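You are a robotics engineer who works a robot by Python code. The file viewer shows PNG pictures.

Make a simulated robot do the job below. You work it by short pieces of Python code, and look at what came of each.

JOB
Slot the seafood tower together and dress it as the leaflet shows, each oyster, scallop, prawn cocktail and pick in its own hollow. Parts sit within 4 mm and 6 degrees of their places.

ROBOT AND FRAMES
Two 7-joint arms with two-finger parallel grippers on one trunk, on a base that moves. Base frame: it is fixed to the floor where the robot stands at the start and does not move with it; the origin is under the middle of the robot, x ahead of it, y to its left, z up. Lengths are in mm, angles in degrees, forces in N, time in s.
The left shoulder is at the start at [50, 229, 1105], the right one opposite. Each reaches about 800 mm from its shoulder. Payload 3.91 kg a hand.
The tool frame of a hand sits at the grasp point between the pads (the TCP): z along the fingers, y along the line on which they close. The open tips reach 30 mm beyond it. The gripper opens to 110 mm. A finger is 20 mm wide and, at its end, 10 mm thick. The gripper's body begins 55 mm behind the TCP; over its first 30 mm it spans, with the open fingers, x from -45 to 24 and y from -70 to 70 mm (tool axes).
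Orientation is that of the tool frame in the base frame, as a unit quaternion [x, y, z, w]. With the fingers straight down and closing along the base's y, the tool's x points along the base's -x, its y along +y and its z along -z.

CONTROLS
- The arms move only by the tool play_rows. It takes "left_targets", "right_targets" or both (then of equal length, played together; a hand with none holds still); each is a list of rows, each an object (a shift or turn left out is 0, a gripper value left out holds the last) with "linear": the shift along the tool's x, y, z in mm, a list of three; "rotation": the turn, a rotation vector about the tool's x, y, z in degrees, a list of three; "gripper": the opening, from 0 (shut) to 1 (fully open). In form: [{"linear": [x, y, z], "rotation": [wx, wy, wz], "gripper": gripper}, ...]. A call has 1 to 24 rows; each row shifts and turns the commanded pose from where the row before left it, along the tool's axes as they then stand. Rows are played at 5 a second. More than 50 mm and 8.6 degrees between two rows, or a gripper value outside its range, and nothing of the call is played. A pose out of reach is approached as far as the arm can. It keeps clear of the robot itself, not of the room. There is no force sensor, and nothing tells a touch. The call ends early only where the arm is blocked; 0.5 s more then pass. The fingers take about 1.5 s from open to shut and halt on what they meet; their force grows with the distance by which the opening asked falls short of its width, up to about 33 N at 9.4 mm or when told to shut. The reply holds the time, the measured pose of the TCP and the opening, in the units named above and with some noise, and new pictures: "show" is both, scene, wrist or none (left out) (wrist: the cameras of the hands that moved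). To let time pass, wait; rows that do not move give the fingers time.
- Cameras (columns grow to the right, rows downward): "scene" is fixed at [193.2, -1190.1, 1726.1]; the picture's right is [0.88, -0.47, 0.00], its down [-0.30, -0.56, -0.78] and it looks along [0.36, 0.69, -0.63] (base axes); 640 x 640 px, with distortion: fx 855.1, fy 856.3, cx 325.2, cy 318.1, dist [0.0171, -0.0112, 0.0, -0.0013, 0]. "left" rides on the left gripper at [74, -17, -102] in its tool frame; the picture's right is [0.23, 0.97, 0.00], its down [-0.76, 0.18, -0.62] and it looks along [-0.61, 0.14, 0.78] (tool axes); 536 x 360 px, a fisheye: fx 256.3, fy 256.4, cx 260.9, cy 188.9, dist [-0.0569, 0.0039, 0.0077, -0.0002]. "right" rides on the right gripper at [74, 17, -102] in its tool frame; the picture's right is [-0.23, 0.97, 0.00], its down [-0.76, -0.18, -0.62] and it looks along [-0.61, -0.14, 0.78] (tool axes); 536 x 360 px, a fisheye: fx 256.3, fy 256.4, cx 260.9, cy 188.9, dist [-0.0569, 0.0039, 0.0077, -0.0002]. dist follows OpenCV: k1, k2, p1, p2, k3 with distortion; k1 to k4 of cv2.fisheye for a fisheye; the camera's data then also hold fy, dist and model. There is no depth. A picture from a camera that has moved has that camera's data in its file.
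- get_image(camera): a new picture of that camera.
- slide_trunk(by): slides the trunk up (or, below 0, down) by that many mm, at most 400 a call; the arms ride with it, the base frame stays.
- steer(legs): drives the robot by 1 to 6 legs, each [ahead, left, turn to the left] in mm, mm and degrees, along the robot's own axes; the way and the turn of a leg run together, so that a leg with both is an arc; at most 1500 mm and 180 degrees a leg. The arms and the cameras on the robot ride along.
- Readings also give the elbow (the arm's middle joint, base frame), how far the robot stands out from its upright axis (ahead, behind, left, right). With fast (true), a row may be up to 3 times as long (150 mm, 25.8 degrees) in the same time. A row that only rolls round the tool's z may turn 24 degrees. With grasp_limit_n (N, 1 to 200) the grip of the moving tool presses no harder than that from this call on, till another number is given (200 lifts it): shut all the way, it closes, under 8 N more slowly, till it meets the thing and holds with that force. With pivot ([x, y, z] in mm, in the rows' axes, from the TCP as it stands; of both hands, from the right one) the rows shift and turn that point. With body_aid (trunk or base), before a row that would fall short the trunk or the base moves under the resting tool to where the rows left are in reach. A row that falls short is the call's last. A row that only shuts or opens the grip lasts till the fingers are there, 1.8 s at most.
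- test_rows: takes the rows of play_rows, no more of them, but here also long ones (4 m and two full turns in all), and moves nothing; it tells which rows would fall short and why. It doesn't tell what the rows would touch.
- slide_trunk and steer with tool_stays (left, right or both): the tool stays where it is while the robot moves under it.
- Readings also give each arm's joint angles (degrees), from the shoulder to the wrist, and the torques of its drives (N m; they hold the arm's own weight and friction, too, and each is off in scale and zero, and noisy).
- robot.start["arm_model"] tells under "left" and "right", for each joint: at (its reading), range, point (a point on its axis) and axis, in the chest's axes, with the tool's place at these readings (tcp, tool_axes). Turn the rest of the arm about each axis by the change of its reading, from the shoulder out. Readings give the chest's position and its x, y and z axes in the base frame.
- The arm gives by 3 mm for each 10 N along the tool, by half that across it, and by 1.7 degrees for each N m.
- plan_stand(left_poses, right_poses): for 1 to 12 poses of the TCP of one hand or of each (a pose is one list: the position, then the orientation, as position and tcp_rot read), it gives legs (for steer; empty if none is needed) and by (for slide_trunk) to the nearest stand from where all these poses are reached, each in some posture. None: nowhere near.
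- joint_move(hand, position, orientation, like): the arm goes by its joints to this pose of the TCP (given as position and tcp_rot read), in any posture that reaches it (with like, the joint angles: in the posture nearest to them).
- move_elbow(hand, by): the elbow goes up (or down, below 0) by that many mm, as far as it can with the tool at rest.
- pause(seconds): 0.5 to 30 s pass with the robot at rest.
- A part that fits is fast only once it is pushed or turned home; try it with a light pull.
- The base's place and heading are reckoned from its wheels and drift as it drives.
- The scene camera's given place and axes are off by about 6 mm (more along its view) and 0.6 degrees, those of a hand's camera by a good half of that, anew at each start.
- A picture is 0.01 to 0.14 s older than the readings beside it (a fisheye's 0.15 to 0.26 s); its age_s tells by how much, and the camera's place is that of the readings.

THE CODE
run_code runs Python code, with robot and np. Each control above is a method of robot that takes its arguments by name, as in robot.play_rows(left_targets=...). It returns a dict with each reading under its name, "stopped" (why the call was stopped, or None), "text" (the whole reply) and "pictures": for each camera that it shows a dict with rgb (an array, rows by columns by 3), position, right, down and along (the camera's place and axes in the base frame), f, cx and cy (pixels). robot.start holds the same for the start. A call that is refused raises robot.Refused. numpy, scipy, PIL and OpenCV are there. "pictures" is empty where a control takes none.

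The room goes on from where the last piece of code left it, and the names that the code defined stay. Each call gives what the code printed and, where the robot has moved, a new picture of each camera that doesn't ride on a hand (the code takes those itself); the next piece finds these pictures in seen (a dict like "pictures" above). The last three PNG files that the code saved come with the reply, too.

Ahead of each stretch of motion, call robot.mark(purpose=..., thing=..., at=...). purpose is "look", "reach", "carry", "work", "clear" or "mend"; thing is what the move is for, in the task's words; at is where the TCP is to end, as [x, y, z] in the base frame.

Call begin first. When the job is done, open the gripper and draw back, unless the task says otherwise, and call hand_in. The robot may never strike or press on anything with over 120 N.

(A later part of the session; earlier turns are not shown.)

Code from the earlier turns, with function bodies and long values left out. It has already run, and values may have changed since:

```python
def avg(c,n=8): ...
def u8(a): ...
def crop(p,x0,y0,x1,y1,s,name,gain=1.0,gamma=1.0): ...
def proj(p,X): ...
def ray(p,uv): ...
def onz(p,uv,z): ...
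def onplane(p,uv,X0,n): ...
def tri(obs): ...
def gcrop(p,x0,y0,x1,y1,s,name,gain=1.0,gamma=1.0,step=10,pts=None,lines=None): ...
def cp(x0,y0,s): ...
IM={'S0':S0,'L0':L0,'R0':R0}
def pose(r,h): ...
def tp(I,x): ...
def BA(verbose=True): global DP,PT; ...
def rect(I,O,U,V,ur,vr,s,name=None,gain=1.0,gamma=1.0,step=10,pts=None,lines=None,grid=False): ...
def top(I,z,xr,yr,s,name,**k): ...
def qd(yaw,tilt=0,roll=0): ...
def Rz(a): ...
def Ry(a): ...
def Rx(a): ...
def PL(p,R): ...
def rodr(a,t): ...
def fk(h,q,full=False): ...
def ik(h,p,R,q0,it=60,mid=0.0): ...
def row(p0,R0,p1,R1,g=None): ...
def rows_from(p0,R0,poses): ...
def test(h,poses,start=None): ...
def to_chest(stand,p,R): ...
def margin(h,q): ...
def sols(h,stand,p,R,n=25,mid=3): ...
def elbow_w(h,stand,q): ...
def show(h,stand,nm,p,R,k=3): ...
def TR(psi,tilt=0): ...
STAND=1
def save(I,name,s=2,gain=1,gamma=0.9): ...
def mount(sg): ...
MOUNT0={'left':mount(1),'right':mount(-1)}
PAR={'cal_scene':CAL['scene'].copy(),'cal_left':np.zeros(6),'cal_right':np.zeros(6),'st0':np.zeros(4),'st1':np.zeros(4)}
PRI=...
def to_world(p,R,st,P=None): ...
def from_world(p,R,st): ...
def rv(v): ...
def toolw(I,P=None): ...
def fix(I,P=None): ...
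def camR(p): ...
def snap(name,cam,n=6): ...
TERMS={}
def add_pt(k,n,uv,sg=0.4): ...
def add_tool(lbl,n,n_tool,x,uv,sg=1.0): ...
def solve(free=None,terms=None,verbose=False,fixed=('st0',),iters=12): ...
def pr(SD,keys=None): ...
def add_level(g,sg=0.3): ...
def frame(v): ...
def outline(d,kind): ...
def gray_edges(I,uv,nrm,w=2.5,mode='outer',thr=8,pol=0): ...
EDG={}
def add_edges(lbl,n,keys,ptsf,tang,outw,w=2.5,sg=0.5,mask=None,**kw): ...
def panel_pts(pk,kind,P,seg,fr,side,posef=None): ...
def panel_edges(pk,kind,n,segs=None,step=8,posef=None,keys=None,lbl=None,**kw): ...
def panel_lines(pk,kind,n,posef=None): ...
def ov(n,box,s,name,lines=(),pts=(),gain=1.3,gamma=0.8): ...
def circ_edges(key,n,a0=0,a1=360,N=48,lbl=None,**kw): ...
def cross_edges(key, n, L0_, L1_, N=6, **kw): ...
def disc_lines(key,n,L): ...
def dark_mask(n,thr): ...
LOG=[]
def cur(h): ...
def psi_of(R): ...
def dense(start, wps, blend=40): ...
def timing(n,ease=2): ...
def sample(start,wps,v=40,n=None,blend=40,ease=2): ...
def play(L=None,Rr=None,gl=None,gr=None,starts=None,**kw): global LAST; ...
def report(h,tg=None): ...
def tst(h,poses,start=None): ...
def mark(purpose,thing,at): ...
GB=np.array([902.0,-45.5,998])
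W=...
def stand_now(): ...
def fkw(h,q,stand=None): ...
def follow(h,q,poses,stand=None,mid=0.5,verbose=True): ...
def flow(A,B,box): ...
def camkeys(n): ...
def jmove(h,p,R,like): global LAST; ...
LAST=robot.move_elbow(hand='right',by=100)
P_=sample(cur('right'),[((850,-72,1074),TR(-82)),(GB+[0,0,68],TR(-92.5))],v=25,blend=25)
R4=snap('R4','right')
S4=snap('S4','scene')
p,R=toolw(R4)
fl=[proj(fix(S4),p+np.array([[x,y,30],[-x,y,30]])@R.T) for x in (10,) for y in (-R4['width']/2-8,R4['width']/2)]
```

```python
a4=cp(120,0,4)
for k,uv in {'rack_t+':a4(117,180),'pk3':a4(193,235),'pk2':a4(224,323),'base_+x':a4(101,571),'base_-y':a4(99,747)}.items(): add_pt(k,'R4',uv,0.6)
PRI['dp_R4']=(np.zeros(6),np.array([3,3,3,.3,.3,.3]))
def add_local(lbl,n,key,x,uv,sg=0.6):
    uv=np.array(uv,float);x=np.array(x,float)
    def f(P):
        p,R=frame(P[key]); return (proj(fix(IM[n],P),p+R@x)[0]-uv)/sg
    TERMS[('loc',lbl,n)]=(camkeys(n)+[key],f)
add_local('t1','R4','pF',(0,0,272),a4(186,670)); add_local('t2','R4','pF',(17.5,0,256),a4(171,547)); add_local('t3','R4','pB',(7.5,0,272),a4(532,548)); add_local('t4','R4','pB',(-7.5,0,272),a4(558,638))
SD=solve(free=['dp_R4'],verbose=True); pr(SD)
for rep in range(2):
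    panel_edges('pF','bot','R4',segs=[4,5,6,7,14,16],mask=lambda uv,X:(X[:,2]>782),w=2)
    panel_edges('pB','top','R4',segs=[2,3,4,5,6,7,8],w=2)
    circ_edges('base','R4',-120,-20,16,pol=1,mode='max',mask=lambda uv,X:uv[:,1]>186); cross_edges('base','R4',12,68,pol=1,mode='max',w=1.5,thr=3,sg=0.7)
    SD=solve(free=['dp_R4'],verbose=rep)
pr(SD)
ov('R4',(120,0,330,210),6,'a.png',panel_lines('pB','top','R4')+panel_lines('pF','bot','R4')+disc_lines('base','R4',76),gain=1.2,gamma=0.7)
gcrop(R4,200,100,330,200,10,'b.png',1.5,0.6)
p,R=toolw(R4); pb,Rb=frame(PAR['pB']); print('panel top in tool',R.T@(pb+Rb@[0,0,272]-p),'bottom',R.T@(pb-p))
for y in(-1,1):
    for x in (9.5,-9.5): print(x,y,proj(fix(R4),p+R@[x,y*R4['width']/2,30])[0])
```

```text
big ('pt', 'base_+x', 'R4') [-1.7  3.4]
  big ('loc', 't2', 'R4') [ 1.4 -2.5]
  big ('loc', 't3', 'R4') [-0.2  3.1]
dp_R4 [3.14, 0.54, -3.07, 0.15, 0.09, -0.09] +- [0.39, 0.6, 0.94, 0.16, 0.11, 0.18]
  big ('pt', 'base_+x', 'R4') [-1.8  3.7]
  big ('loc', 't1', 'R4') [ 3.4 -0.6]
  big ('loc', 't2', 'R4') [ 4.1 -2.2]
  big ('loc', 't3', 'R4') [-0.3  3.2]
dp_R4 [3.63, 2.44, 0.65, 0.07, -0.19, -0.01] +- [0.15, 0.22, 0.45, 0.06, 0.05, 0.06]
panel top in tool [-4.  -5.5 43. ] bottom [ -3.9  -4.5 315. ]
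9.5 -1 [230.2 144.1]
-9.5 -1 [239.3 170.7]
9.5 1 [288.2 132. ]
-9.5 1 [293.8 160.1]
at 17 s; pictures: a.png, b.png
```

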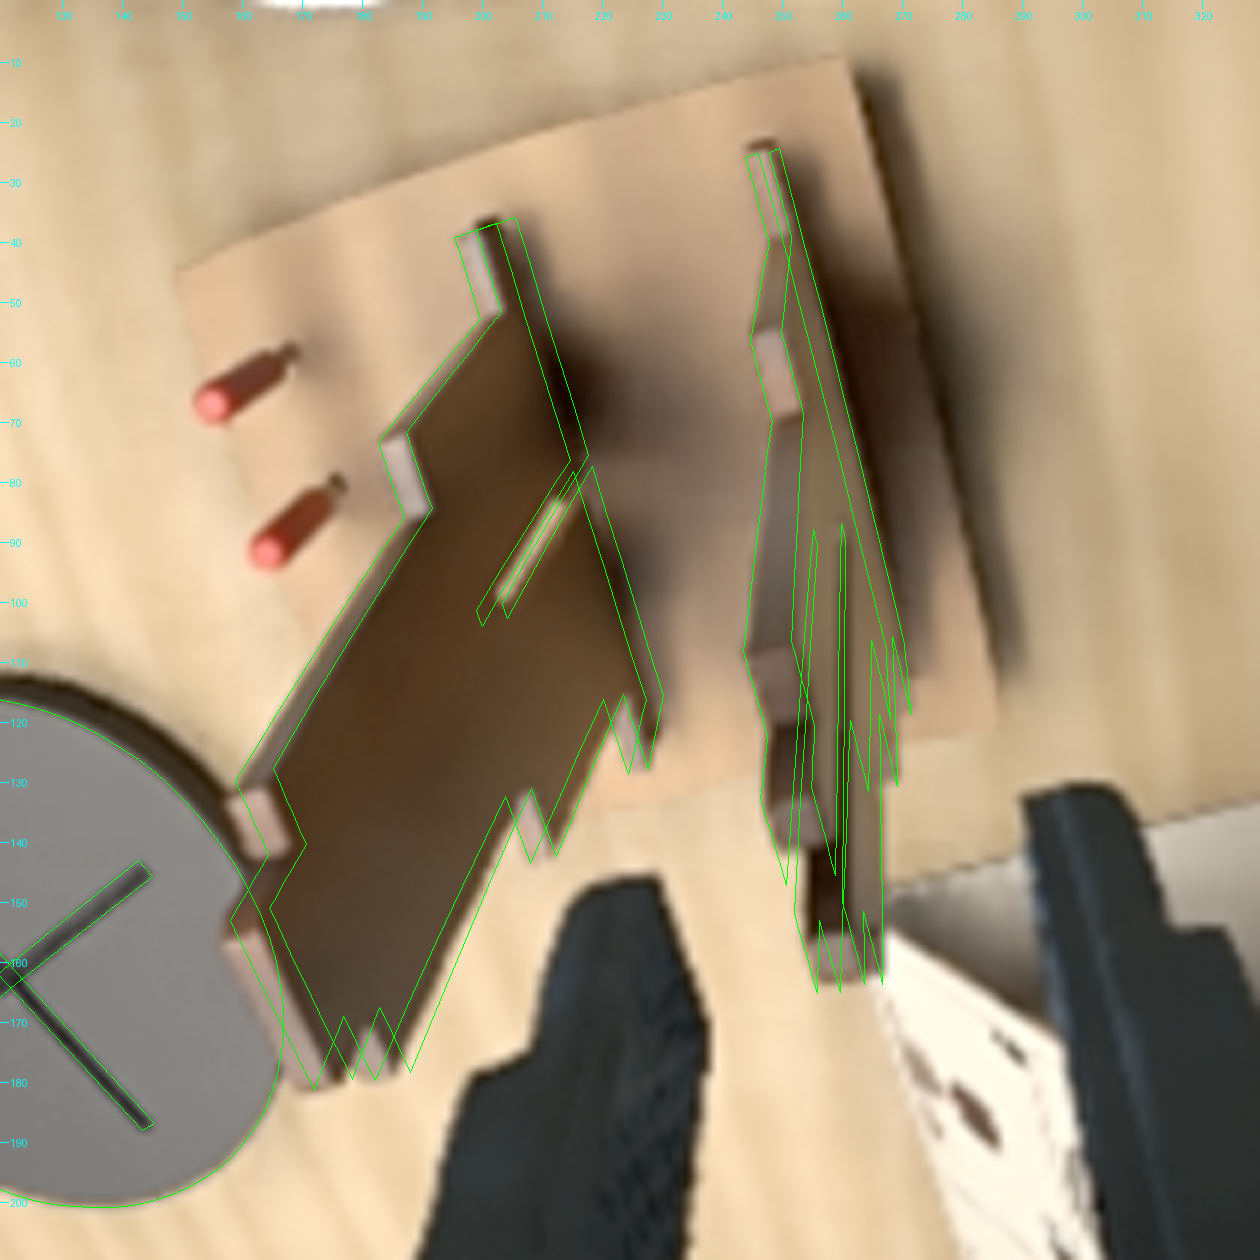

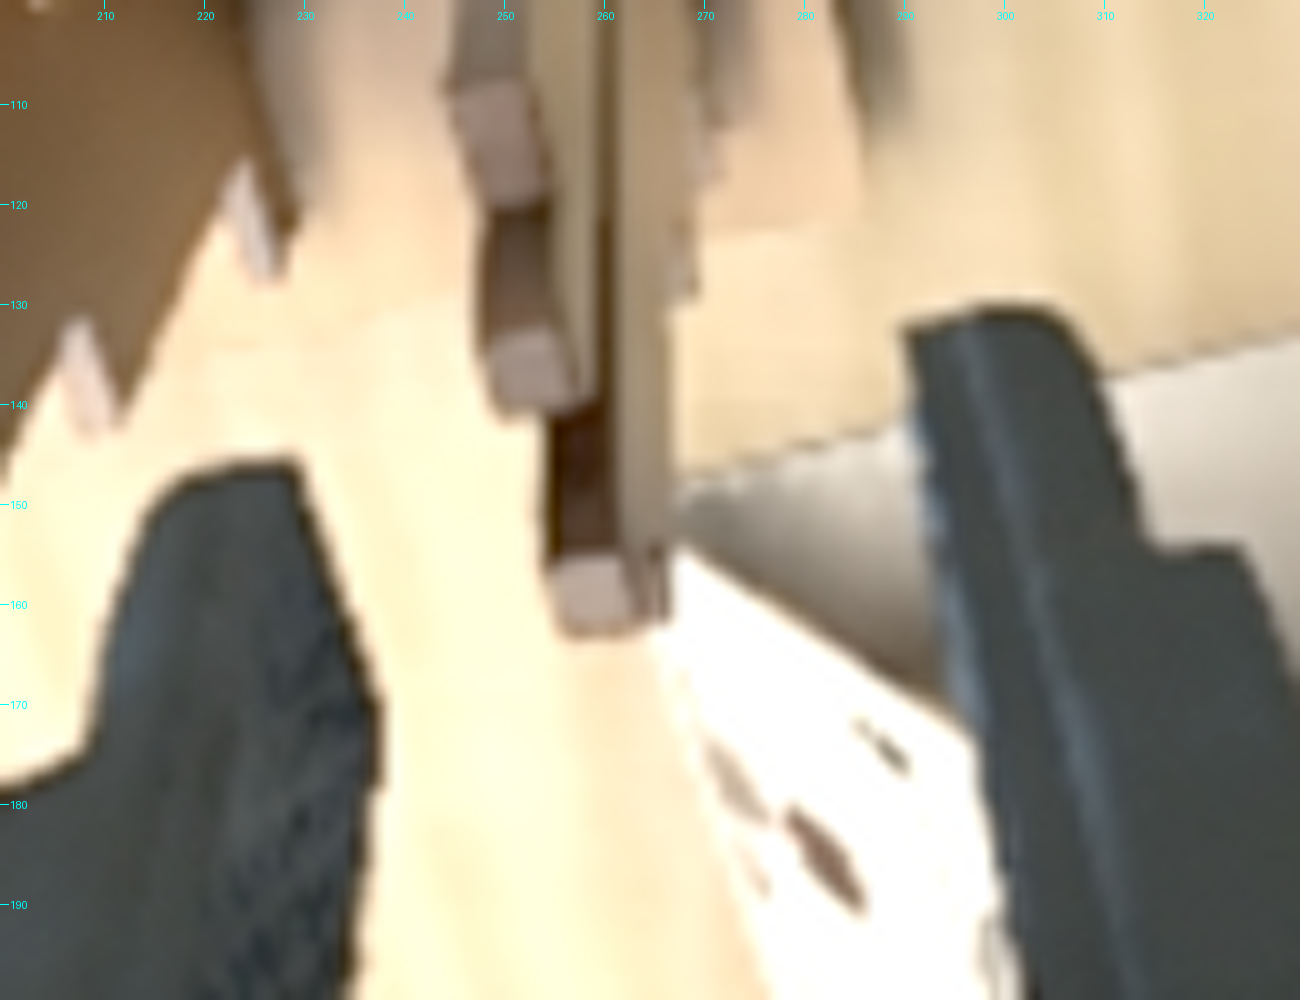

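```python
def jac_world(h,q,stand_):
    p,R,P,A=fk(h,q,True); Q=Rz(stand_[2])
    return np.vstack([Q@np.cross(A,p-P).T*np.pi/180,Q@A.T])
QS={'L0':(robot.start['left_joint angles'],0),'R0':(robot.start['right_joint angles'],0),'L1':(robot.start['left_joint angles'],14.5),'R1':(robot.start['right_joint angles'],14.5),'R4':(LAST['right_joint angles'],14.5),'L3':([101.6, 5.3, -87.7, 80.7, -79.1, 95.1, -103.9],14.5),'R3':([86.4, 47.9, -61.9, 74.0, -97.5, 110.9, -66.8],14.5),'R2':([-2.0, 106.3, 27.8, 127.6, -61.1, 99.2, -135.6],14.5),'L2':([103.4, 5.0, -86.6, 79.4, -77.6, 96.8, -104.4],14.5)}
for n,(q,hd) in QS.items(): IM[n]['J']=jac_world(IM[n]['cam'],np.array(q),(0,0,hd,0)); IM[n]['q']=np.array(q)
for h in('left','right'): PAR['dq_'+h]=np.zeros(7); PRI['dq_'+h]=(np.zeros(7),np.ones(7)*0.15)
def toolw(I,P=None):
    P=PAR if P is None else P
    p,R=to_world(*I['tool'],I['stand'],P); dp=I['J']@P['dq_'+I['cam']]+P.get('dp_'+I['name'],0)
    return p+dp[:3],rv(dp[3:])@R
def camkeys(n):
    I=IM[n]; k=['cal_'+I['cam']]
    if I['cam']!='scene':
        k+=['st%d'%I['stand'],'dp_'+n,'dq_'+I['cam']]
        if 'dp_'+n not in PAR: PAR['dp_'+n]=np.zeros(6); PRI['dp_'+n]=(np.zeros(6),np.array([.8,.8,.8,.1,.1,.1]))
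    return k
for l,(ks,f) in list(TERMS.items()):
    ex=['dq_'+IM[k[3:]]['cam'] for k in ks if k.startswith('dp_')]
    TERMS[l]=(list(set(ks+ex)),f)
def snap(name,cam,n=6):
    I=avg(cam,n); I['cam']=cam; I['stand']=STAND; I['name']=name; I.pop('reading',None)
    if cam!='scene':
        m=MOUNT0[cam]; Rt=camR(I)@m[1].T; I['tool']=(I['position']-Rt@m[0],Rt)
        I['read']=pose(LAST,cam); I['width']=LAST[cam+'_gripper_width']; I['q']=np.array(LAST[cam+'_joint angles']); I['J']=jac_world(cam,I['q'],stand_now())
    IM[name]=I; return I
PAR['fing']=np.array([9.5,0.,30.]); PRI['fing']=(np.array([9.7,0,30.]),np.array([.5,.6,.6]))
def add_fing(n,sx,sy,uv,sg=0.5):
    uv=np.array(uv,float); w=IM[n].get('width',110.)
    def f(P):
        p,R=toolw(IM[n],P); g=P['fing']; return (proj(fix(IM[n],P),p+R@np.array([sx*g[0],sy*(w/2+g[1]),g[2]]))[0]-uv)/sg
    TERMS[('fing',n,sx,sy)]=(['cal_'+IM[n]['cam'],'fing'],f)
for l in [l for l in TERMS if l[0]=='tool' and l[2]!='S0']: del TERMS[l]
for a_ in ((1,-1,(171.3,120.5)),(-1,-1,(169.5,149)),(1,1,(351,158.2)),(-1,1,(340,181.5))): add_fing('L0',*a_)
for a_ in ((1,1,(354.2,121.3)),(-1,1,(355.8,149.5)),(1,-1,(171.7,158.7)),(-1,-1,(182.5,182))): add_fing('R0',*a_)
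for a_ in ((1,-1,(229.4,145.4)),(-1,-1,(238.0,171)),(1,1,(289.5,132.2))): add_fing('R4',*a_)
PRI['dp_R4']=(np.zeros(6),np.array([.8,.8,.8,.1,.1,.1]))
for k in ('t1','t2','t3','t4'): TERMS.pop(('loc',k,'R4'))
b4=cp(120,0,6); c4=cp(200,100,10)
add_local('t1','R4','pF',(0,0,272),b4(282,1008),0.4); add_local('t2','R4','pF',(17.6,0,256),b4(258,822),0.4); add_local('t3','R4','pB',(8,0,272),c4(523,368),0.4); add_local('t4','R4','pB',(-8,0,272),c4(588,596),0.4); add_local('t5','R4','pB',(17.6,0,256),c4(497,140),0.4)
add_local('t6','R4','pB',(36.3,0,157.7),b4(777,373),0.4); add_local('t7','R4','pF',(36.3,0,157.7),b4(405,476),0.4); add_local('t8','R4','pB',(63.5,0,52.5),b4(769,194),0.4);add_local('t9','R4','pF',(63.5,0,52.5),b4(477,277),0.4)
TERMS.pop(('edge','pF','R4')); TERMS.pop(('edge','pB','R4')); TERMS.pop(('pt','base_+x','R4'))
s4=cp(310,70,7); add_tool('d','S4','R4',(0,33.5/2+0.5,30),(s4(467,377)+s4(500,404))/2,0.7)
SD=solve(verbose=True,iters=8); pr(SD,['pdim','pB','pF','base','bigp','smlp','cal_left','cal_right','cal_scene','st1','fing','dq_right','dq_left','dp_R4','dp_R1','X_rack_b-'])
p,R=toolw(R4); pb,Rb=frame(PAR['pB']); print('tool',p,psi_of(R),'panel top in tool',R.T@(pb+Rb@[0,0,272]-p),'bottom',R.T@(pb-p))
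```

```text
big ('loc', 't2', 'R4') [ 2.  -2.9]
  big ('loc', 't3', 'R4') [0.2 2.7]
pdim [74.29, 53.38, 52.32, 43.55, 158.62, 28.68, 22.51, 256.15, 12.27, 272.21, 5.3, 1.73, 133.9] +- [0.35, 1.11, 0.31, 0.39, 1.01, 0.43, 0.45, 2.99, 0.36, 0.87, 0.38, 0.2, 3.0]
pB [900.0, -46.31, 751.5, -0.03, 0.06, 87.49] +- [1.52, 1.43, 0.28, 0.13, 0.13, 0.25]
pF [829.58, -42.56, 751.68, 1.62, 0.08, 87.67] +- [1.39, 1.32, 0.27, 0.12, 0.11, 0.19]
base [583.41, -129.21, 770.55, 104.52, 14.31, 3.49] +- [1.04, 1.06, 0.95, 0.25, 0.18, 0.11]
bigp [582.97, 258.2, 770.89, 146.09, -2.56, 3.51] +- [1.35, 1.59, 1.17, 0.45, 0.2, 0.09]
smlp [850.13, 196.11, 770.59, 94.23, -2.48, 3.63] +- [1.62, 1.58, 1.16, 0.41, 0.57, 0.17]
cal_left [0.64, -0.14, 0.64, -0.1, -0.11, -0.09] +- [0.55, 0.54, 0.68, 0.18, 0.18, 0.13]
cal_right [-0.08, -1.09, 2.6, 0.02, 0.01, 0.0] +- [0.46, 0.39, 0.65, 0.12, 0.13, 0.12]
cal_scene [3.47, -3.2, -4.6, -0.41, 0.31, 0.58] +- [2.4, 2.18, 2.22, 0.07, 0.1, 0.1]
st1 [1.89, 1.93, 0.08, -0.3] +- [1.16, 1.32, 0.43, 0.11]
fing [9.49, 0.84, 29.92] +- [0.11, 0.2, 0.51]
dq_right [-0.12, 0.02, -0.01, -0.05, 0.03, -0.17, 0.08] +- [0.09, 0.09, 0.09, 0.11, 0.11, 0.12, 0.13]
dq_left [-0.11, -0.05, -0.06, 0.05, -0.0, -0.04, 0.03] +- [0.11, 0.11, 0.12, 0.12, 0.13, 0.13, 0.13]
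dp_R4 [0.78, 0.13, -0.65, 0.01, -0.03, -0.03] +- [0.68, 0.7, 0.66, 0.1, 0.09, 0.08]
dp_R1 [-0.25, 0.08, 0.28, 0.07, 0.0, -0.01] +- [0.61, 0.6, 0.55, 0.08, 0.09, 0.08]
X_rack_b- [742.32, -133.32, 748.03] +- [1.44, 1.35, 1.34]
tool [ 905.3  -44.2 1063.6] [-92.4  -0.1  -0.1] panel top in tool [-2.  -5.3 40.1] bottom [ -1.9  -4.6 312.1]
at 17 s; pictures: none, as the robot has not moved
```

```python
def rel(h,d=(0,0,0),rot=(0,0,0),start=None):
    p,R=cur(h) if start is None else start
    return (p+np.array(d,float),rv(np.array(rot,float))@R)
def grip(h,g,**kw):
    global LAST
    LAST=robot.play_rows(**{h+'_targets':[{'gripper':g}]},**kw)
    if LAST['stopped']: print('STOPPED',LAST['stopped'])
    report(h); return LAST
c0=cur('right'); d=c0[1]@np.array([-2.5,-5.0,67])
P_=sample(c0,[rel('right',[d[0],d[1],-15],(0.1,-0.1,-0.1)),rel('right',d,(0.1,-0.1,-0.1))],v=22,blend=10)
r=play(Rr=P_,gr=np.linspace(0.3,0.2,len(P_)))
R5=snap('R5','right')
if not r['stopped']:
    grip('right',0.0)
R6=snap('R6','right'); S6=snap('S6','scene')
ov('R5',(180,0,340,220),5,'a.png',panel_lines('pB','top','R5'),gain=1.2,gamma=0.7)
ov('R6',(180,0,340,220),5,'b.png',panel_lines('pB','top','R6'),gain=1.2,gamma=0.7)
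ov('S6',(310,90,410,290),6,'c.png',panel_lines('pB','top','S6'))
```

```text
right t=17.9 at [899.8 -48.1 999.5] ypr [-92.51, 0.02, 0.03] read-cam [-2.5  3.   0.6] w=22.3 err [ 1.2 -1.5  1.2] [0.05, -0.14, -0.14]
    q [107.2, 29.2, -114.4, 41.2, -68.3, 91.1, -63.7] tau [12.69, -2.15, 2.5, -1.39, 0.09, -0.08, 0.07] elbow [613.3, -147.5, 1178.4] chest z 1103.6
right t=18.6 at [900.  -48.  999.4] ypr [-92.49, 0.01, 0.1] read-cam [-2.6  2.9  0.5] w=5.8
    q [107.2, 29.2, -114.4, 41.3, -68.4, 91.0, -63.7] tau [13.02, -2.03, 2.47, -1.06, 0.11, 0.04, 0.11] elbow [613.3, -147.5, 1178.4] chest z 1103.6
at 19 s; pictures: scene, a.png, b.png, c.png
```

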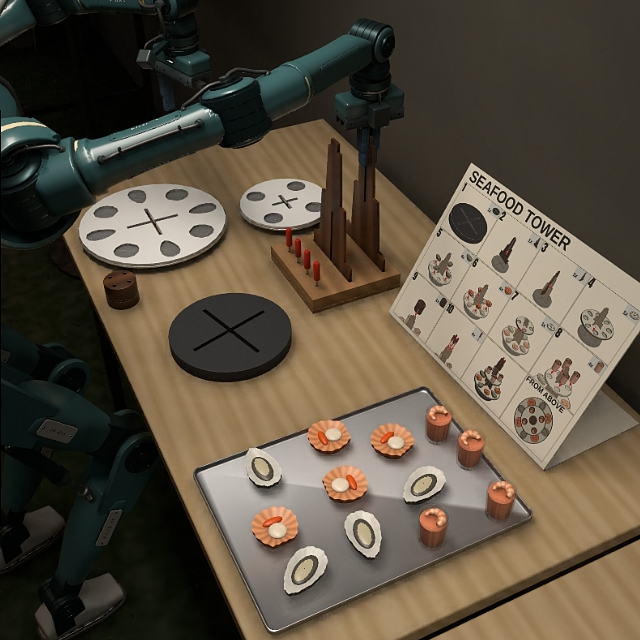

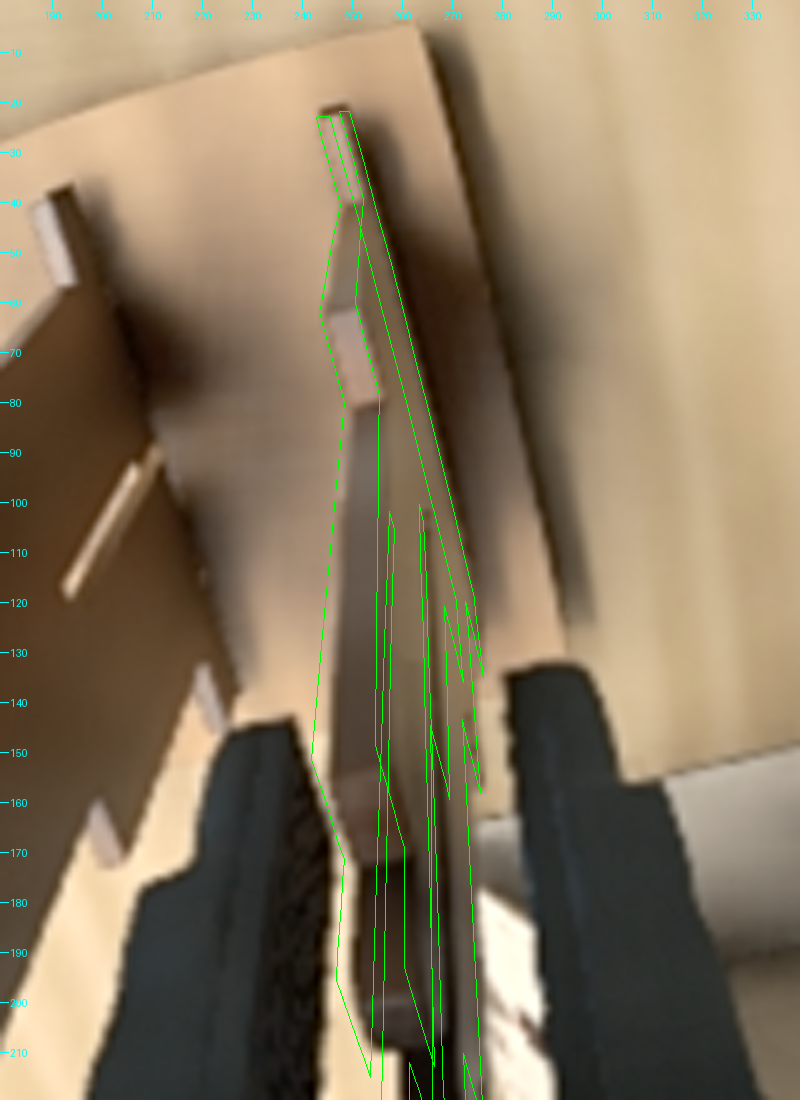

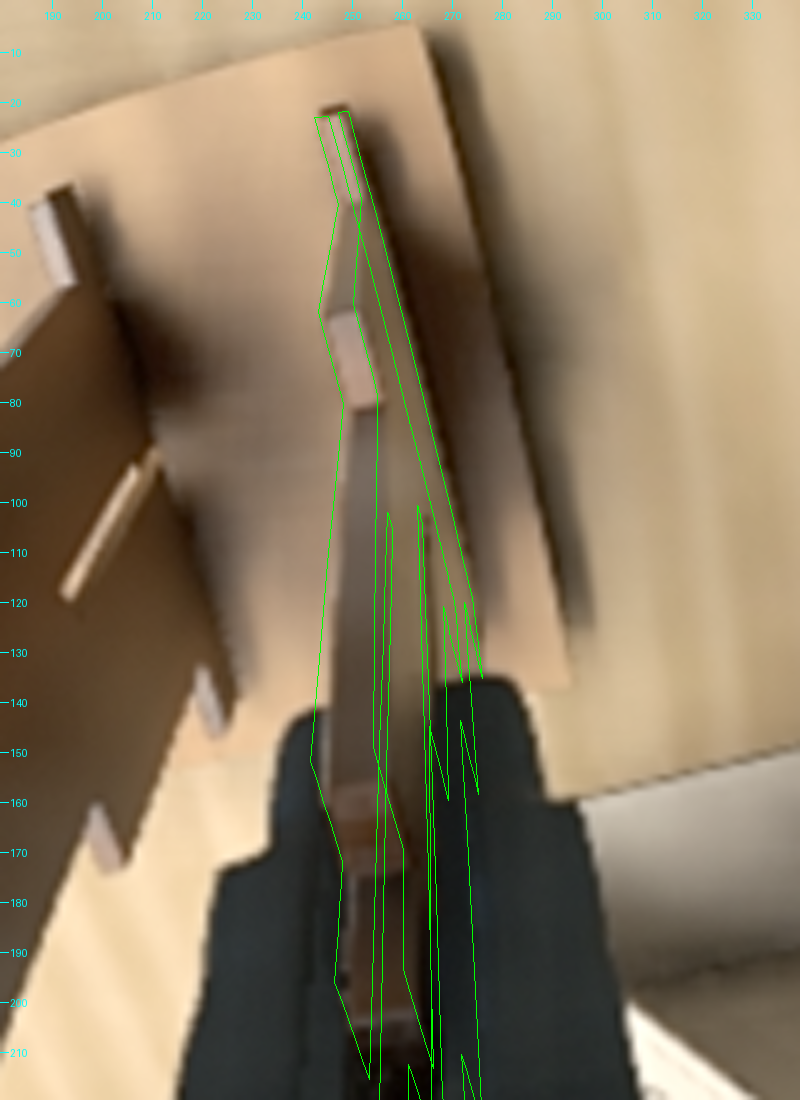

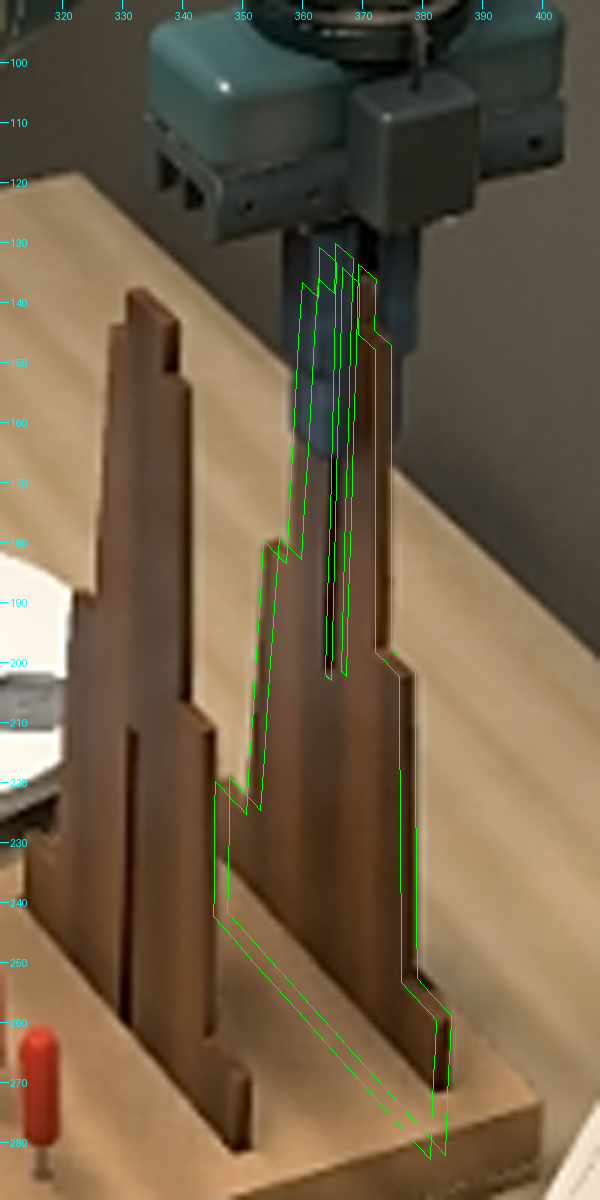

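```python
sd=(215.8,123,14.5,1103.6)
for n in ('R4','R5','R6'):
    I=IM[n]; print(n,'fk',fkw('right',I['q'],sd)[0],'cam',to_world(*I['tool'],1)[0],'read',to_world(*I['read'],1)[0])
print(d)
for h,e,R,p in LOG: print(h,e,R@e,p)
print(LAST['text'])
```

```text
R4 fk [ 903.9  -44.2 1066.9] cam [ 903.9  -44.1 1065.3] read [ 904.5  -42.5 1066.8]
R5 fk [ 898.9  -46.8 1002. ] cam [899.8 -48.1 999.5] read [ 897.3  -45.1 1000.2]
R6 fk [ 899.   -46.6 1001.8] cam [900.  -48.  999.4] read [ 897.4  -45.1 1000. ]
[ -5.3  -2.5 -67. ]
left [ 1.7 -0.5  0.7] [-1.5 -0.9 -0.7] [ 659.7  190.4 1059.5]
right [0.7 0.6 0. ] [-0.9  0.4 -0. ] [ 583.1 -124.4 1099. ]
right [ 1.   1.5 -1.7] [-0.1  1.4  2.1] [ 627.3 -151.8 1057.5]
right [ 0.7  0.9 -0.2] [0.7 1.  0.2] [ 822.1  -77.  1057.2]
left [ 0.5 -0.9 -0.1] [-0.2 -1.   0.1] [ 659.   191.4 1038. ]
right [ 2.2  0.9 -1. ] [0.2 2.3 1.1] [ 822.2  -77.2 1056.7]
left [ 0.5 -0.9 -0.1] [-0.3 -1.1  0.1] [ 659.   191.7 1037.9]
right [ 1.2  0.3 -1.5] [-0.   1.1  1.6] [ 821.9  -77.1 1057.5]
right [ 1.6  0.5 -1.5] [0.6 1.6 1.5] [ 903.9  -43.9 1066. ]
right [ 2.8 -2.6 -0.6] [-2.5  3.   0.6] [899.8 -48.1 999.5]
right [ 2.8 -2.7 -0.5] [-2.6  2.9  0.5] [900.  -48.  999.4]
time: 18.6
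left_position: [656.3, 190.4, 1037.3]
left_tcp_rot: [-0.129, 0.992, 0.0, 0.0]
left_gripper_width: 109.9
left_joint angles: [104.4, 4.7, -85.9, 78.4, -76.9, 97.9, -104.8]
left_joint torques: [15.14, 1.41, 6.75, -1.6, -0.11, 0.08, -0.04]
left_elbow: [492.7, 440.8, 1182.2]
right_position: [896.4, -43.4, 999.9]
right_tcp_rot: [0.721, 0.693, 0.0, 0.001]
right_gripper_width: 5.8
right_joint angles: [107.2, 29.2, -114.4, 41.3, -68.4, 91.0, -63.7]
right_joint torques: [13.02, -2.03, 2.47, -1.06, 0.11, 0.04, 0.11]
right_elbow: [613.3, -147.5, 1178.4]
right joints allow a turn about the tool's z of: [240.0, -110.0]
trunk travel left (down, up): [-324.0, 179.0]
robot x, y, heading: [213.7, 121.0, 14.8]
stands out: [680.0, 295.0, 295.0, 431.0]
chest position: [213.1, 120.9, 1103.6]
chest axes: [[0.9665, 0.2568, -0.0001], [-0.2568, 0.9665, 0.0], [0.0001, 0.0, 1.0]]
at 19 s; pictures: none, as the robot has not moved
```

```python
from scipy.spatial import cKDTree
def panel_cloud(st=3):
    o=outline(PAR['pdim'],'bot'); pts=[]
    hs=[0,53,53.1,158,158.1,256,256.1,272]; ws=[75,75,52.5,44,29,23,12.5,12.5]
    for h in np.arange(0,272.1,st):
        w=np.interp(h,hs,ws); pts+=[(u,0,h) for u in np.linspace(-w,w,int(2*w/st)+1)]
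    return np.array(pts)
PC=panel_cloud()
def wcloud(key): p,R=frame(PAR[key]); return p+PC@R.T
picks=np.vstack([PAR['X_pk%d'%i]+np.outer(np.arange(0,56,3),[0,0,1]) for i in range(4)])
bl=np.array([860,-204,748.]); tl=np.array([1012,-201,1016.]); leaf=np.array([bl+(tl-bl)*a+np.array([0.028,-1,0])*b for a in np.linspace(0,1,60) for b in np.arange(0,412,5)])
c0=cur('right'); BX=PAR['base']
Wp=[(c0[0]+[0,0,42],c0[1]),((890,-97,1068),TR(55-180)),((845,-145,1092),TR(18-180)),((680,-140,1088),TR(BX[4]-180)),((BX[0],BX[1],1040),TR(BX[4]-180))]
P_=sample(c0,Wp,v=28,blend=22,ease=3); print(len(P_))
pb,Rb=frame(PAR['pB']); loc=(wcloud('pB')-c0[0])@c0[1]
T_={'front':cKDTree(wcloud('pF')),'picks':cKDTree(picks),'leaf':cKDTree(leaf)}
for p,R in P_:
    X=p+loc@R.T; print(p,round(psi_of(R)[0]),'bottom',round(X[:,2].min()),{k:round(t.query(X)[0].min()) for k,t in T_.items()})
print(tst('right',P_))
```

```text
27
[ 900.   -48.  1006.2] -92 bottom 758 {'front': 63, 'picks': 129, 'leaf': 82}
[ 900.   -48.  1019.8] -92 bottom 772 {'front': 63, 'picks': 129, 'leaf': 82}
[ 899.8  -48.7 1038.3] -93 bottom 790 {'front': 63, 'picks': 129, 'leaf': 81}
[ 898.4  -55.9 1045.7] -98 bottom 798 {'front': 60, 'picks': 123, 'leaf': 75}
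[ 896.7  -64.3 1050.3] -103 bottom 802 {'front': 54, 'picks': 117, 'leaf': 69}
[ 895.   -72.6 1054.8] -109 bottom 807 {'front': 49, 'picks': 111, 'leaf': 65}
[ 893.3  -81.  1059.3] -114 bottom 811 {'front': 45, 'picks': 106, 'leaf': 63}
[ 891.6  -89.3 1063.8] -120 bottom 816 {'front': 43, 'picks': 101, 'leaf': 64}
[ 889.1  -97.5 1068.2] -125 bottom 820 {'front': 42, 'picks': 96, 'leaf': 67}
[ 882.7 -104.8 1071.9] -131 bottom 824 {'front': 39, 'picks': 89, 'leaf': 74}
[ 876.  -112.  1075.5] -137 bottom 827 {'front': 38, 'picks': 82, 'leaf': 81}
[ 869.2 -119.2 1079.1] -142 bottom 831 {'front': 39, 'picks': 77, 'leaf': 85}
[ 862.5 -126.4 1082.7] -148 bottom 835 {'front': 41, 'picks': 72, 'leaf': 87}
[ 855.7 -133.6 1086.3] -153 bottom 838 {'front': 44, 'picks': 69, 'leaf': 85}
[ 849.  -140.8 1089.9] -159 bottom 842 {'front': 49, 'picks': 67, 'leaf': 80}
[ 833.7 -144.7 1091.7] -162 bottom 844 {'front': 49, 'picks': 63, 'leaf': 80}
[ 806.1 -143.8 1091.1] -163 bottom 843 {'front': 42, 'picks': 53, 'leaf': 88}
[ 778.5 -143.  1090.4] -163 bottom 842 {'front': 34, 'picks': 45, 'leaf': 98}
[ 750.9 -142.1 1089.7] -164 bottom 842 {'front': 29, 'picks': 36, 'leaf': 113}
[ 723.4 -141.3 1089.1] -165 bottom 841 {'front': 43, 'picks': 29, 'leaf': 130}
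[ 695.8 -140.5 1088.4] -165 bottom 840 {'front': 67, 'picks': 22, 'leaf': 149}
[ 669.5 -138.8 1082.8] -166 bottom 835 {'front': 90, 'picks': 31, 'leaf': 167}
[ 644.9 -136.1 1070.6] -166 bottom 823 {'front': 111, 'picks': 52, 'leaf': 182}
[ 620.3 -133.3 1058.3] -166 bottom 810 {'front': 134, 'picks': 75, 'leaf': 198}
[ 601.9 -131.3 1049.2] -166 bottom 801 {'front': 152, 'picks': 93, 'leaf': 213}
[ 589.6 -129.9 1043.1] -166 bottom 795 {'front': 164, 'picks': 105, 'leaf': 222}
[ 583.4 -129.2 1040. ] -166 bottom 792 {'front': 170, 'picks': 111, 'leaf': 228}
every row is in reach
at 19 s; pictures: scene
```

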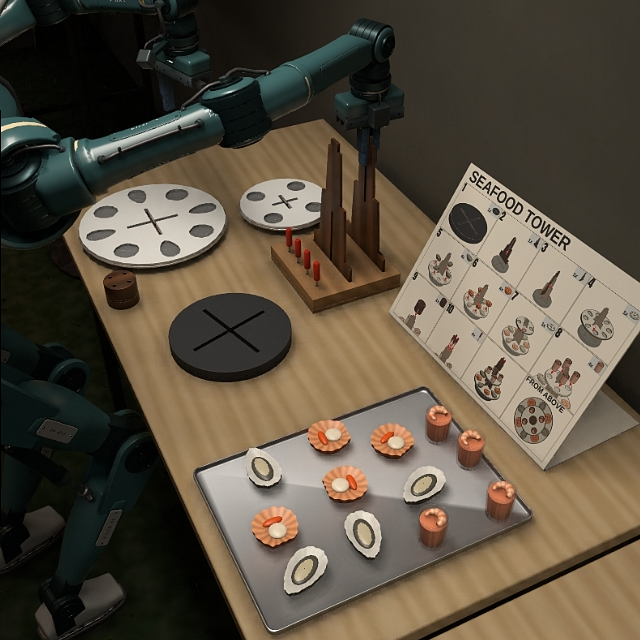

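```python
mark('carry','upright panel with the slot at its top',(BX[0],BX[1],1000))
P1=sample(c0,Wp[:1],n=5,ease=1)
r=play(Rr=P1)
R7=snap('R7','right',4); S7=snap('S7','scene',4)
ov('S7',(310,70,410,290),5,'c.png')
if not r['stopped'] and r['right_gripper_width']>4:
    P_=sample(P1[-1],Wp[1:],n=24,blend=22,ease=2)
    r=play(Rr=P_,starts={'right':P1[-1]})
R8=snap('R8','right'); S8=snap('S8','scene')
ov('R8',(170,0,350,220),5,'a.png',disc_lines('base','R8',76),gain=1.2,gamma=0.7)
ov('S8',(160,200,310,390),6,'b.png',disc_lines('base','S8',76))
```

```text
right t=19.9 at [ 896.1  -47.5 1041.2] ypr [-92.69, 0.03, -0.04] read-cam [0.9 1.8 0.1] w=5.4 err [-3.9  0.5 -0.3] [0.03, 0.14, -0.2]
    q [110.0, 27.2, -113.5, 36.8, -68.2, 96.0, -65.6] tau [13.18, -2.93, 2.5, -1.33, 0.07, 0.01, 0.08] elbow [614.6, -138.5, 1195.3] chest z 1103.6
right t=25.2 at [ 579.9 -126.8 1036.5] ypr [-165.54, -0.0, 0.05] read-cam [ 0.6 -0.9  1.6] w=5.4 err [-3.5  2.4 -3.5] [-0.05, -0.01, 0.16]
    q [147.3, 84.0, -121.1, 130.8, -68.6, 105.9, 48.5] tau [4.17, -6.95, 3.16, -1.36, 0.13, -0.01, 0.06] elbow [433.9, -376.1, 1137.2] chest z 1103.4
at 25 s; pictures: scene, c.png, a.png, b.png
```

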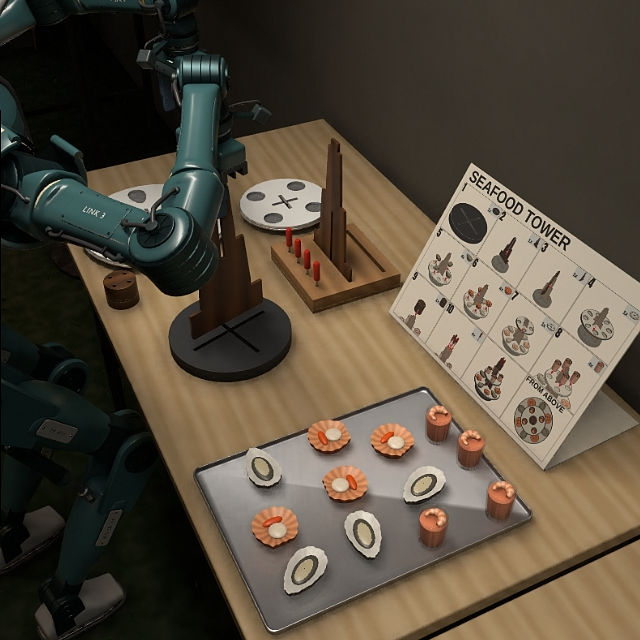

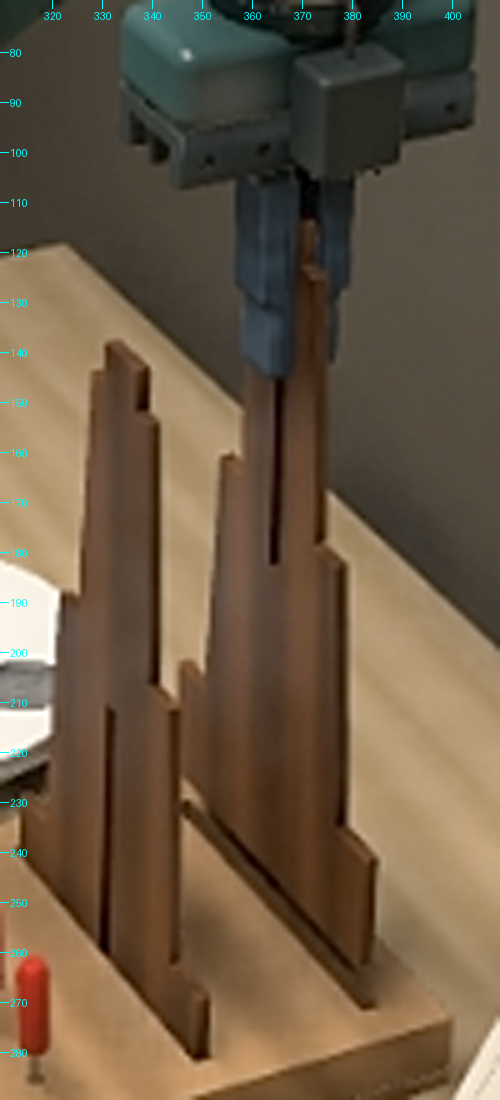

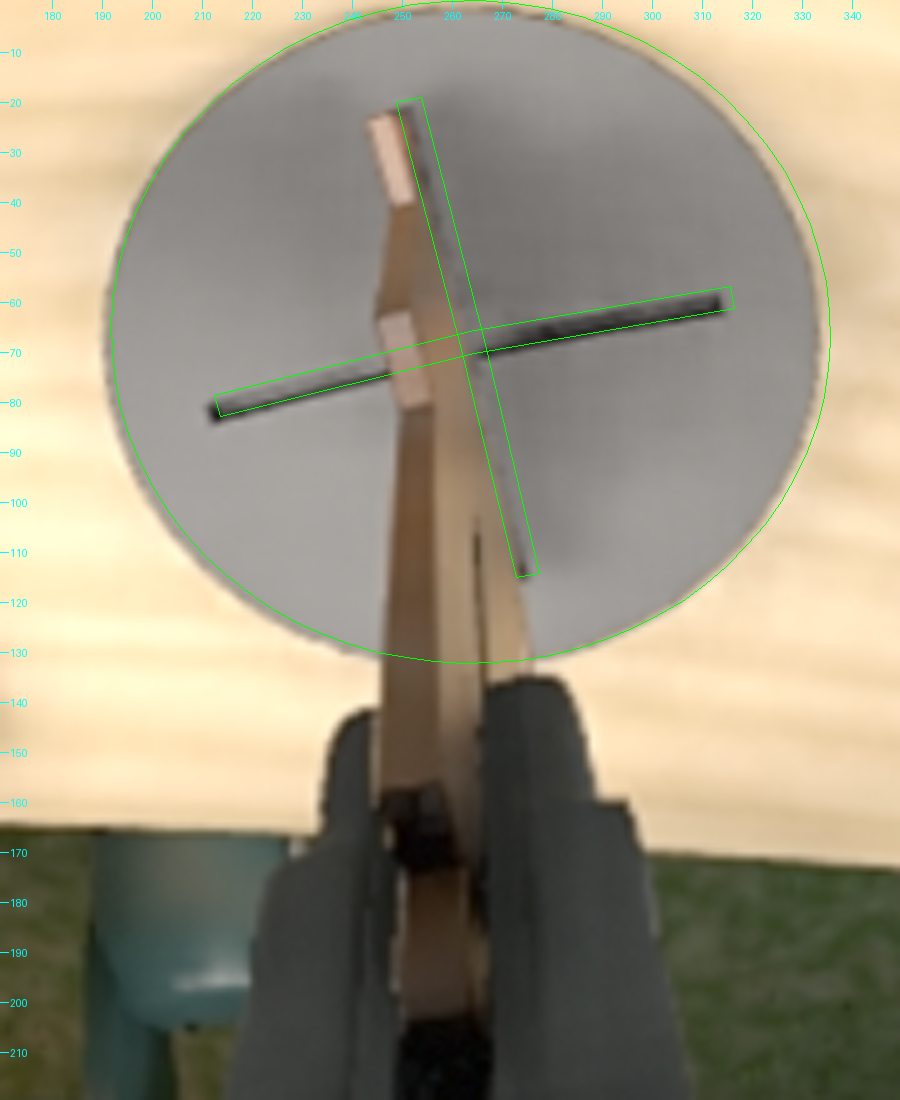

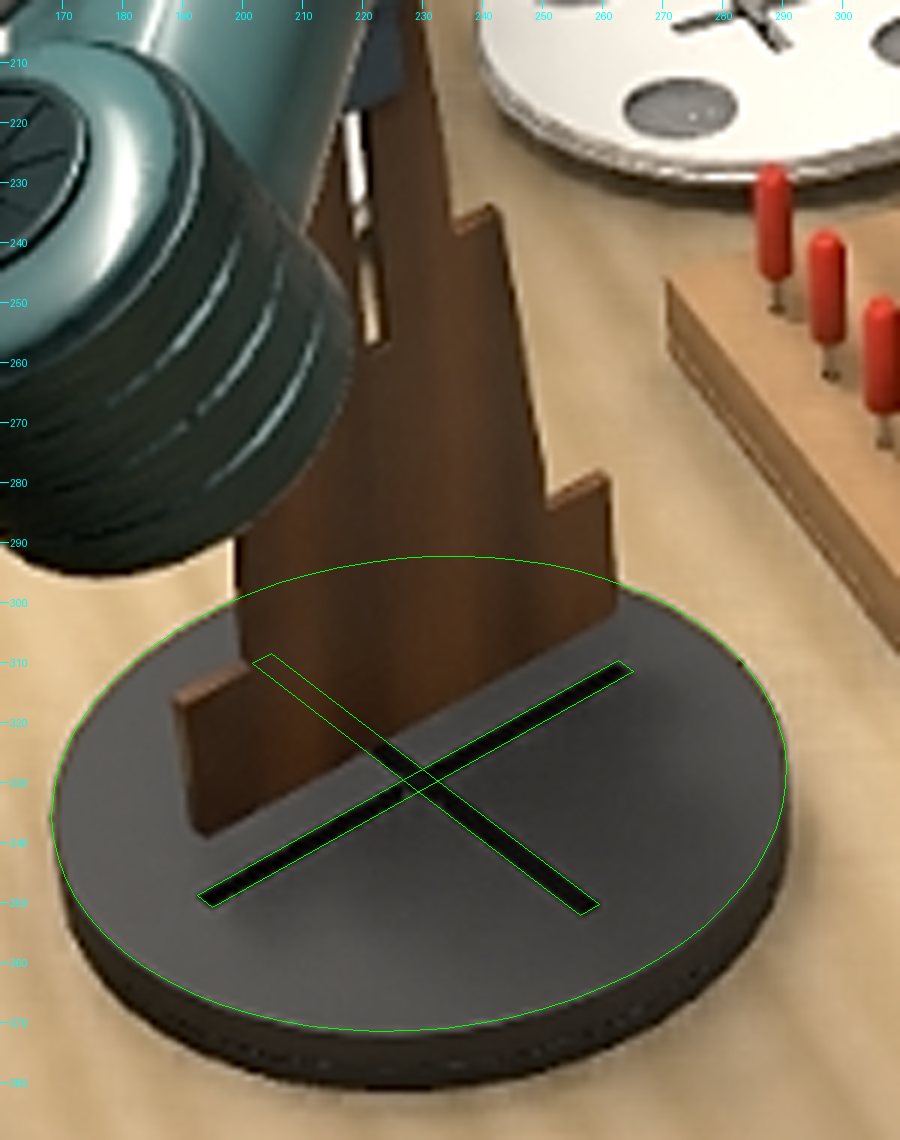

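```python
PAR['pdim'][10]=6; PAR['pdim'][11]=3.5; PRI['pdim'][1][10]=0.15; PRI['pdim'][1][11]=0.1; PRI['pdim'][0][11]=3.5
for k in('pB','pF'): PRI[k][1][2]=2.0
PRI['dp_R8']=(np.zeros(6),np.array([1.2,1.2,1.2,.12,.12,.12])); PAR['dp_R8']=np.zeros(6)
for rep in range(2):
    circ_edges('base','R8',pol=1,mode='max',w=3,mask=lambda uv,X:~((uv[:,1]>120)&(uv[:,0]>240)&(uv[:,0]<292)))
    cross_edges('base','R8',14,68,pol=1,mode='max',w=2.5 if rep==0 else 1.5,thr=3,sg=0.7,mask=lambda uv,X:(uv[:,0]<243)|((uv[:,0]>272)&(uv[:,1]<80)))
    SD=solve(free=['dp_R8'])
pr(SD)
p,R=toolw(R8)
PAR['pA']=np.array([p[0],p[1],p[2]-248,0,0,14.4]); PRI['pA']=(PAR['pA'].copy(),np.array([5,5,5,1,1,1]))
a8=cp(170,0,5); s8=cp(160,200,6)
add_local('a','R8','pA',(63.5,0,53),a8(390,160),0.3); add_local('b','R8','pA',(36.3,0,158.5),a8(403,360),0.3); add_local('c','R8','pA',(17.6,0,256),a8(420,826),0.5)
add_local('a','S8','pA',(74.3,-3,53),s8(610,478),0.4); add_local('b','S8','pA',(-74.3,-3,53),s8(180,707),0.4);add_local('c','S8','pA',(43.5,-3,158.5),s8(497,213),0.4)
SD=solve(free=['pA'],verbose=True); pr(SD)
for rep in range(2):
    panel_edges('pA','top','S8',segs=[0,1,2,3,4,5,18,19,20,21],w=2,thr=4,step=6,mask=lambda uv,X:~((uv[:,0]<222)&(uv[:,1]<291)))
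    SD=solve(free=['pA','pdim','pB','pF'],verbose=rep)
pr(SD)
ov('R8',(225,0,295,140),9,'a.png',disc_lines('base','R8',76)+panel_lines('pA','top','R8'),gain=1.2,gamma=0.8)
ov('S8',(180,225,280,360),9,'b.png',disc_lines('base','S8',76)+panel_lines('pA','top','S8'),EDG[('pA','S8')])
gcrop(S8,180,270,280,360,12,'c.png',2.2,0.8)
```

```text
dp_R8 [1.98, -2.25, -0.13, -0.14, -0.07, -0.01] +- [0.53, 0.56, 0.43, 0.11, 0.11, 0.11]
pA [582.93, -126.5, 787.75, 0.31, -0.5, 13.7] +- [0.38, 0.62, 0.55, 0.12, 0.16, 0.41]
  big ('edge', 'pB', 'L1') 2.0
  big ('loc', 't1', 'R4') [-0.8  2.5]
  big ('loc', 'a', 'S8') [ 0.2 -3.5]
  big ('loc', 'b', 'S8') [ 0.6 -4.6]
  big ('loc', 'c', 'S8') [ 2.  -3.7]
pA [583.01, -125.65, 790.46, 0.61, -0.26, 13.76] +- [0.25, 0.46, 0.4, 0.1, 0.12, 0.22]
pdim [73.97, 50.87, 52.16, 43.12, 156.93, 28.16, 21.73, 256.14, 12.05, 270.53, 5.91, 3.33, 133.54] +- [0.23, 0.46, 0.23, 0.29, 0.54, 0.31, 0.37, 2.99, 0.3, 0.57, 0.14, 0.09, 3.0]
pB [900.1, -46.32, 752.95, 0.01, 0.23, 87.53] +- [0.31, 0.35, 0.45, 0.08, 0.1, 0.19]
pF [829.68, -42.56, 753.12, 1.62, 0.1, 87.55] +- [0.25, 0.21, 0.4, 0.08, 0.07, 0.15]
at 25 s; pictures: a.png, b.png, c.png
```

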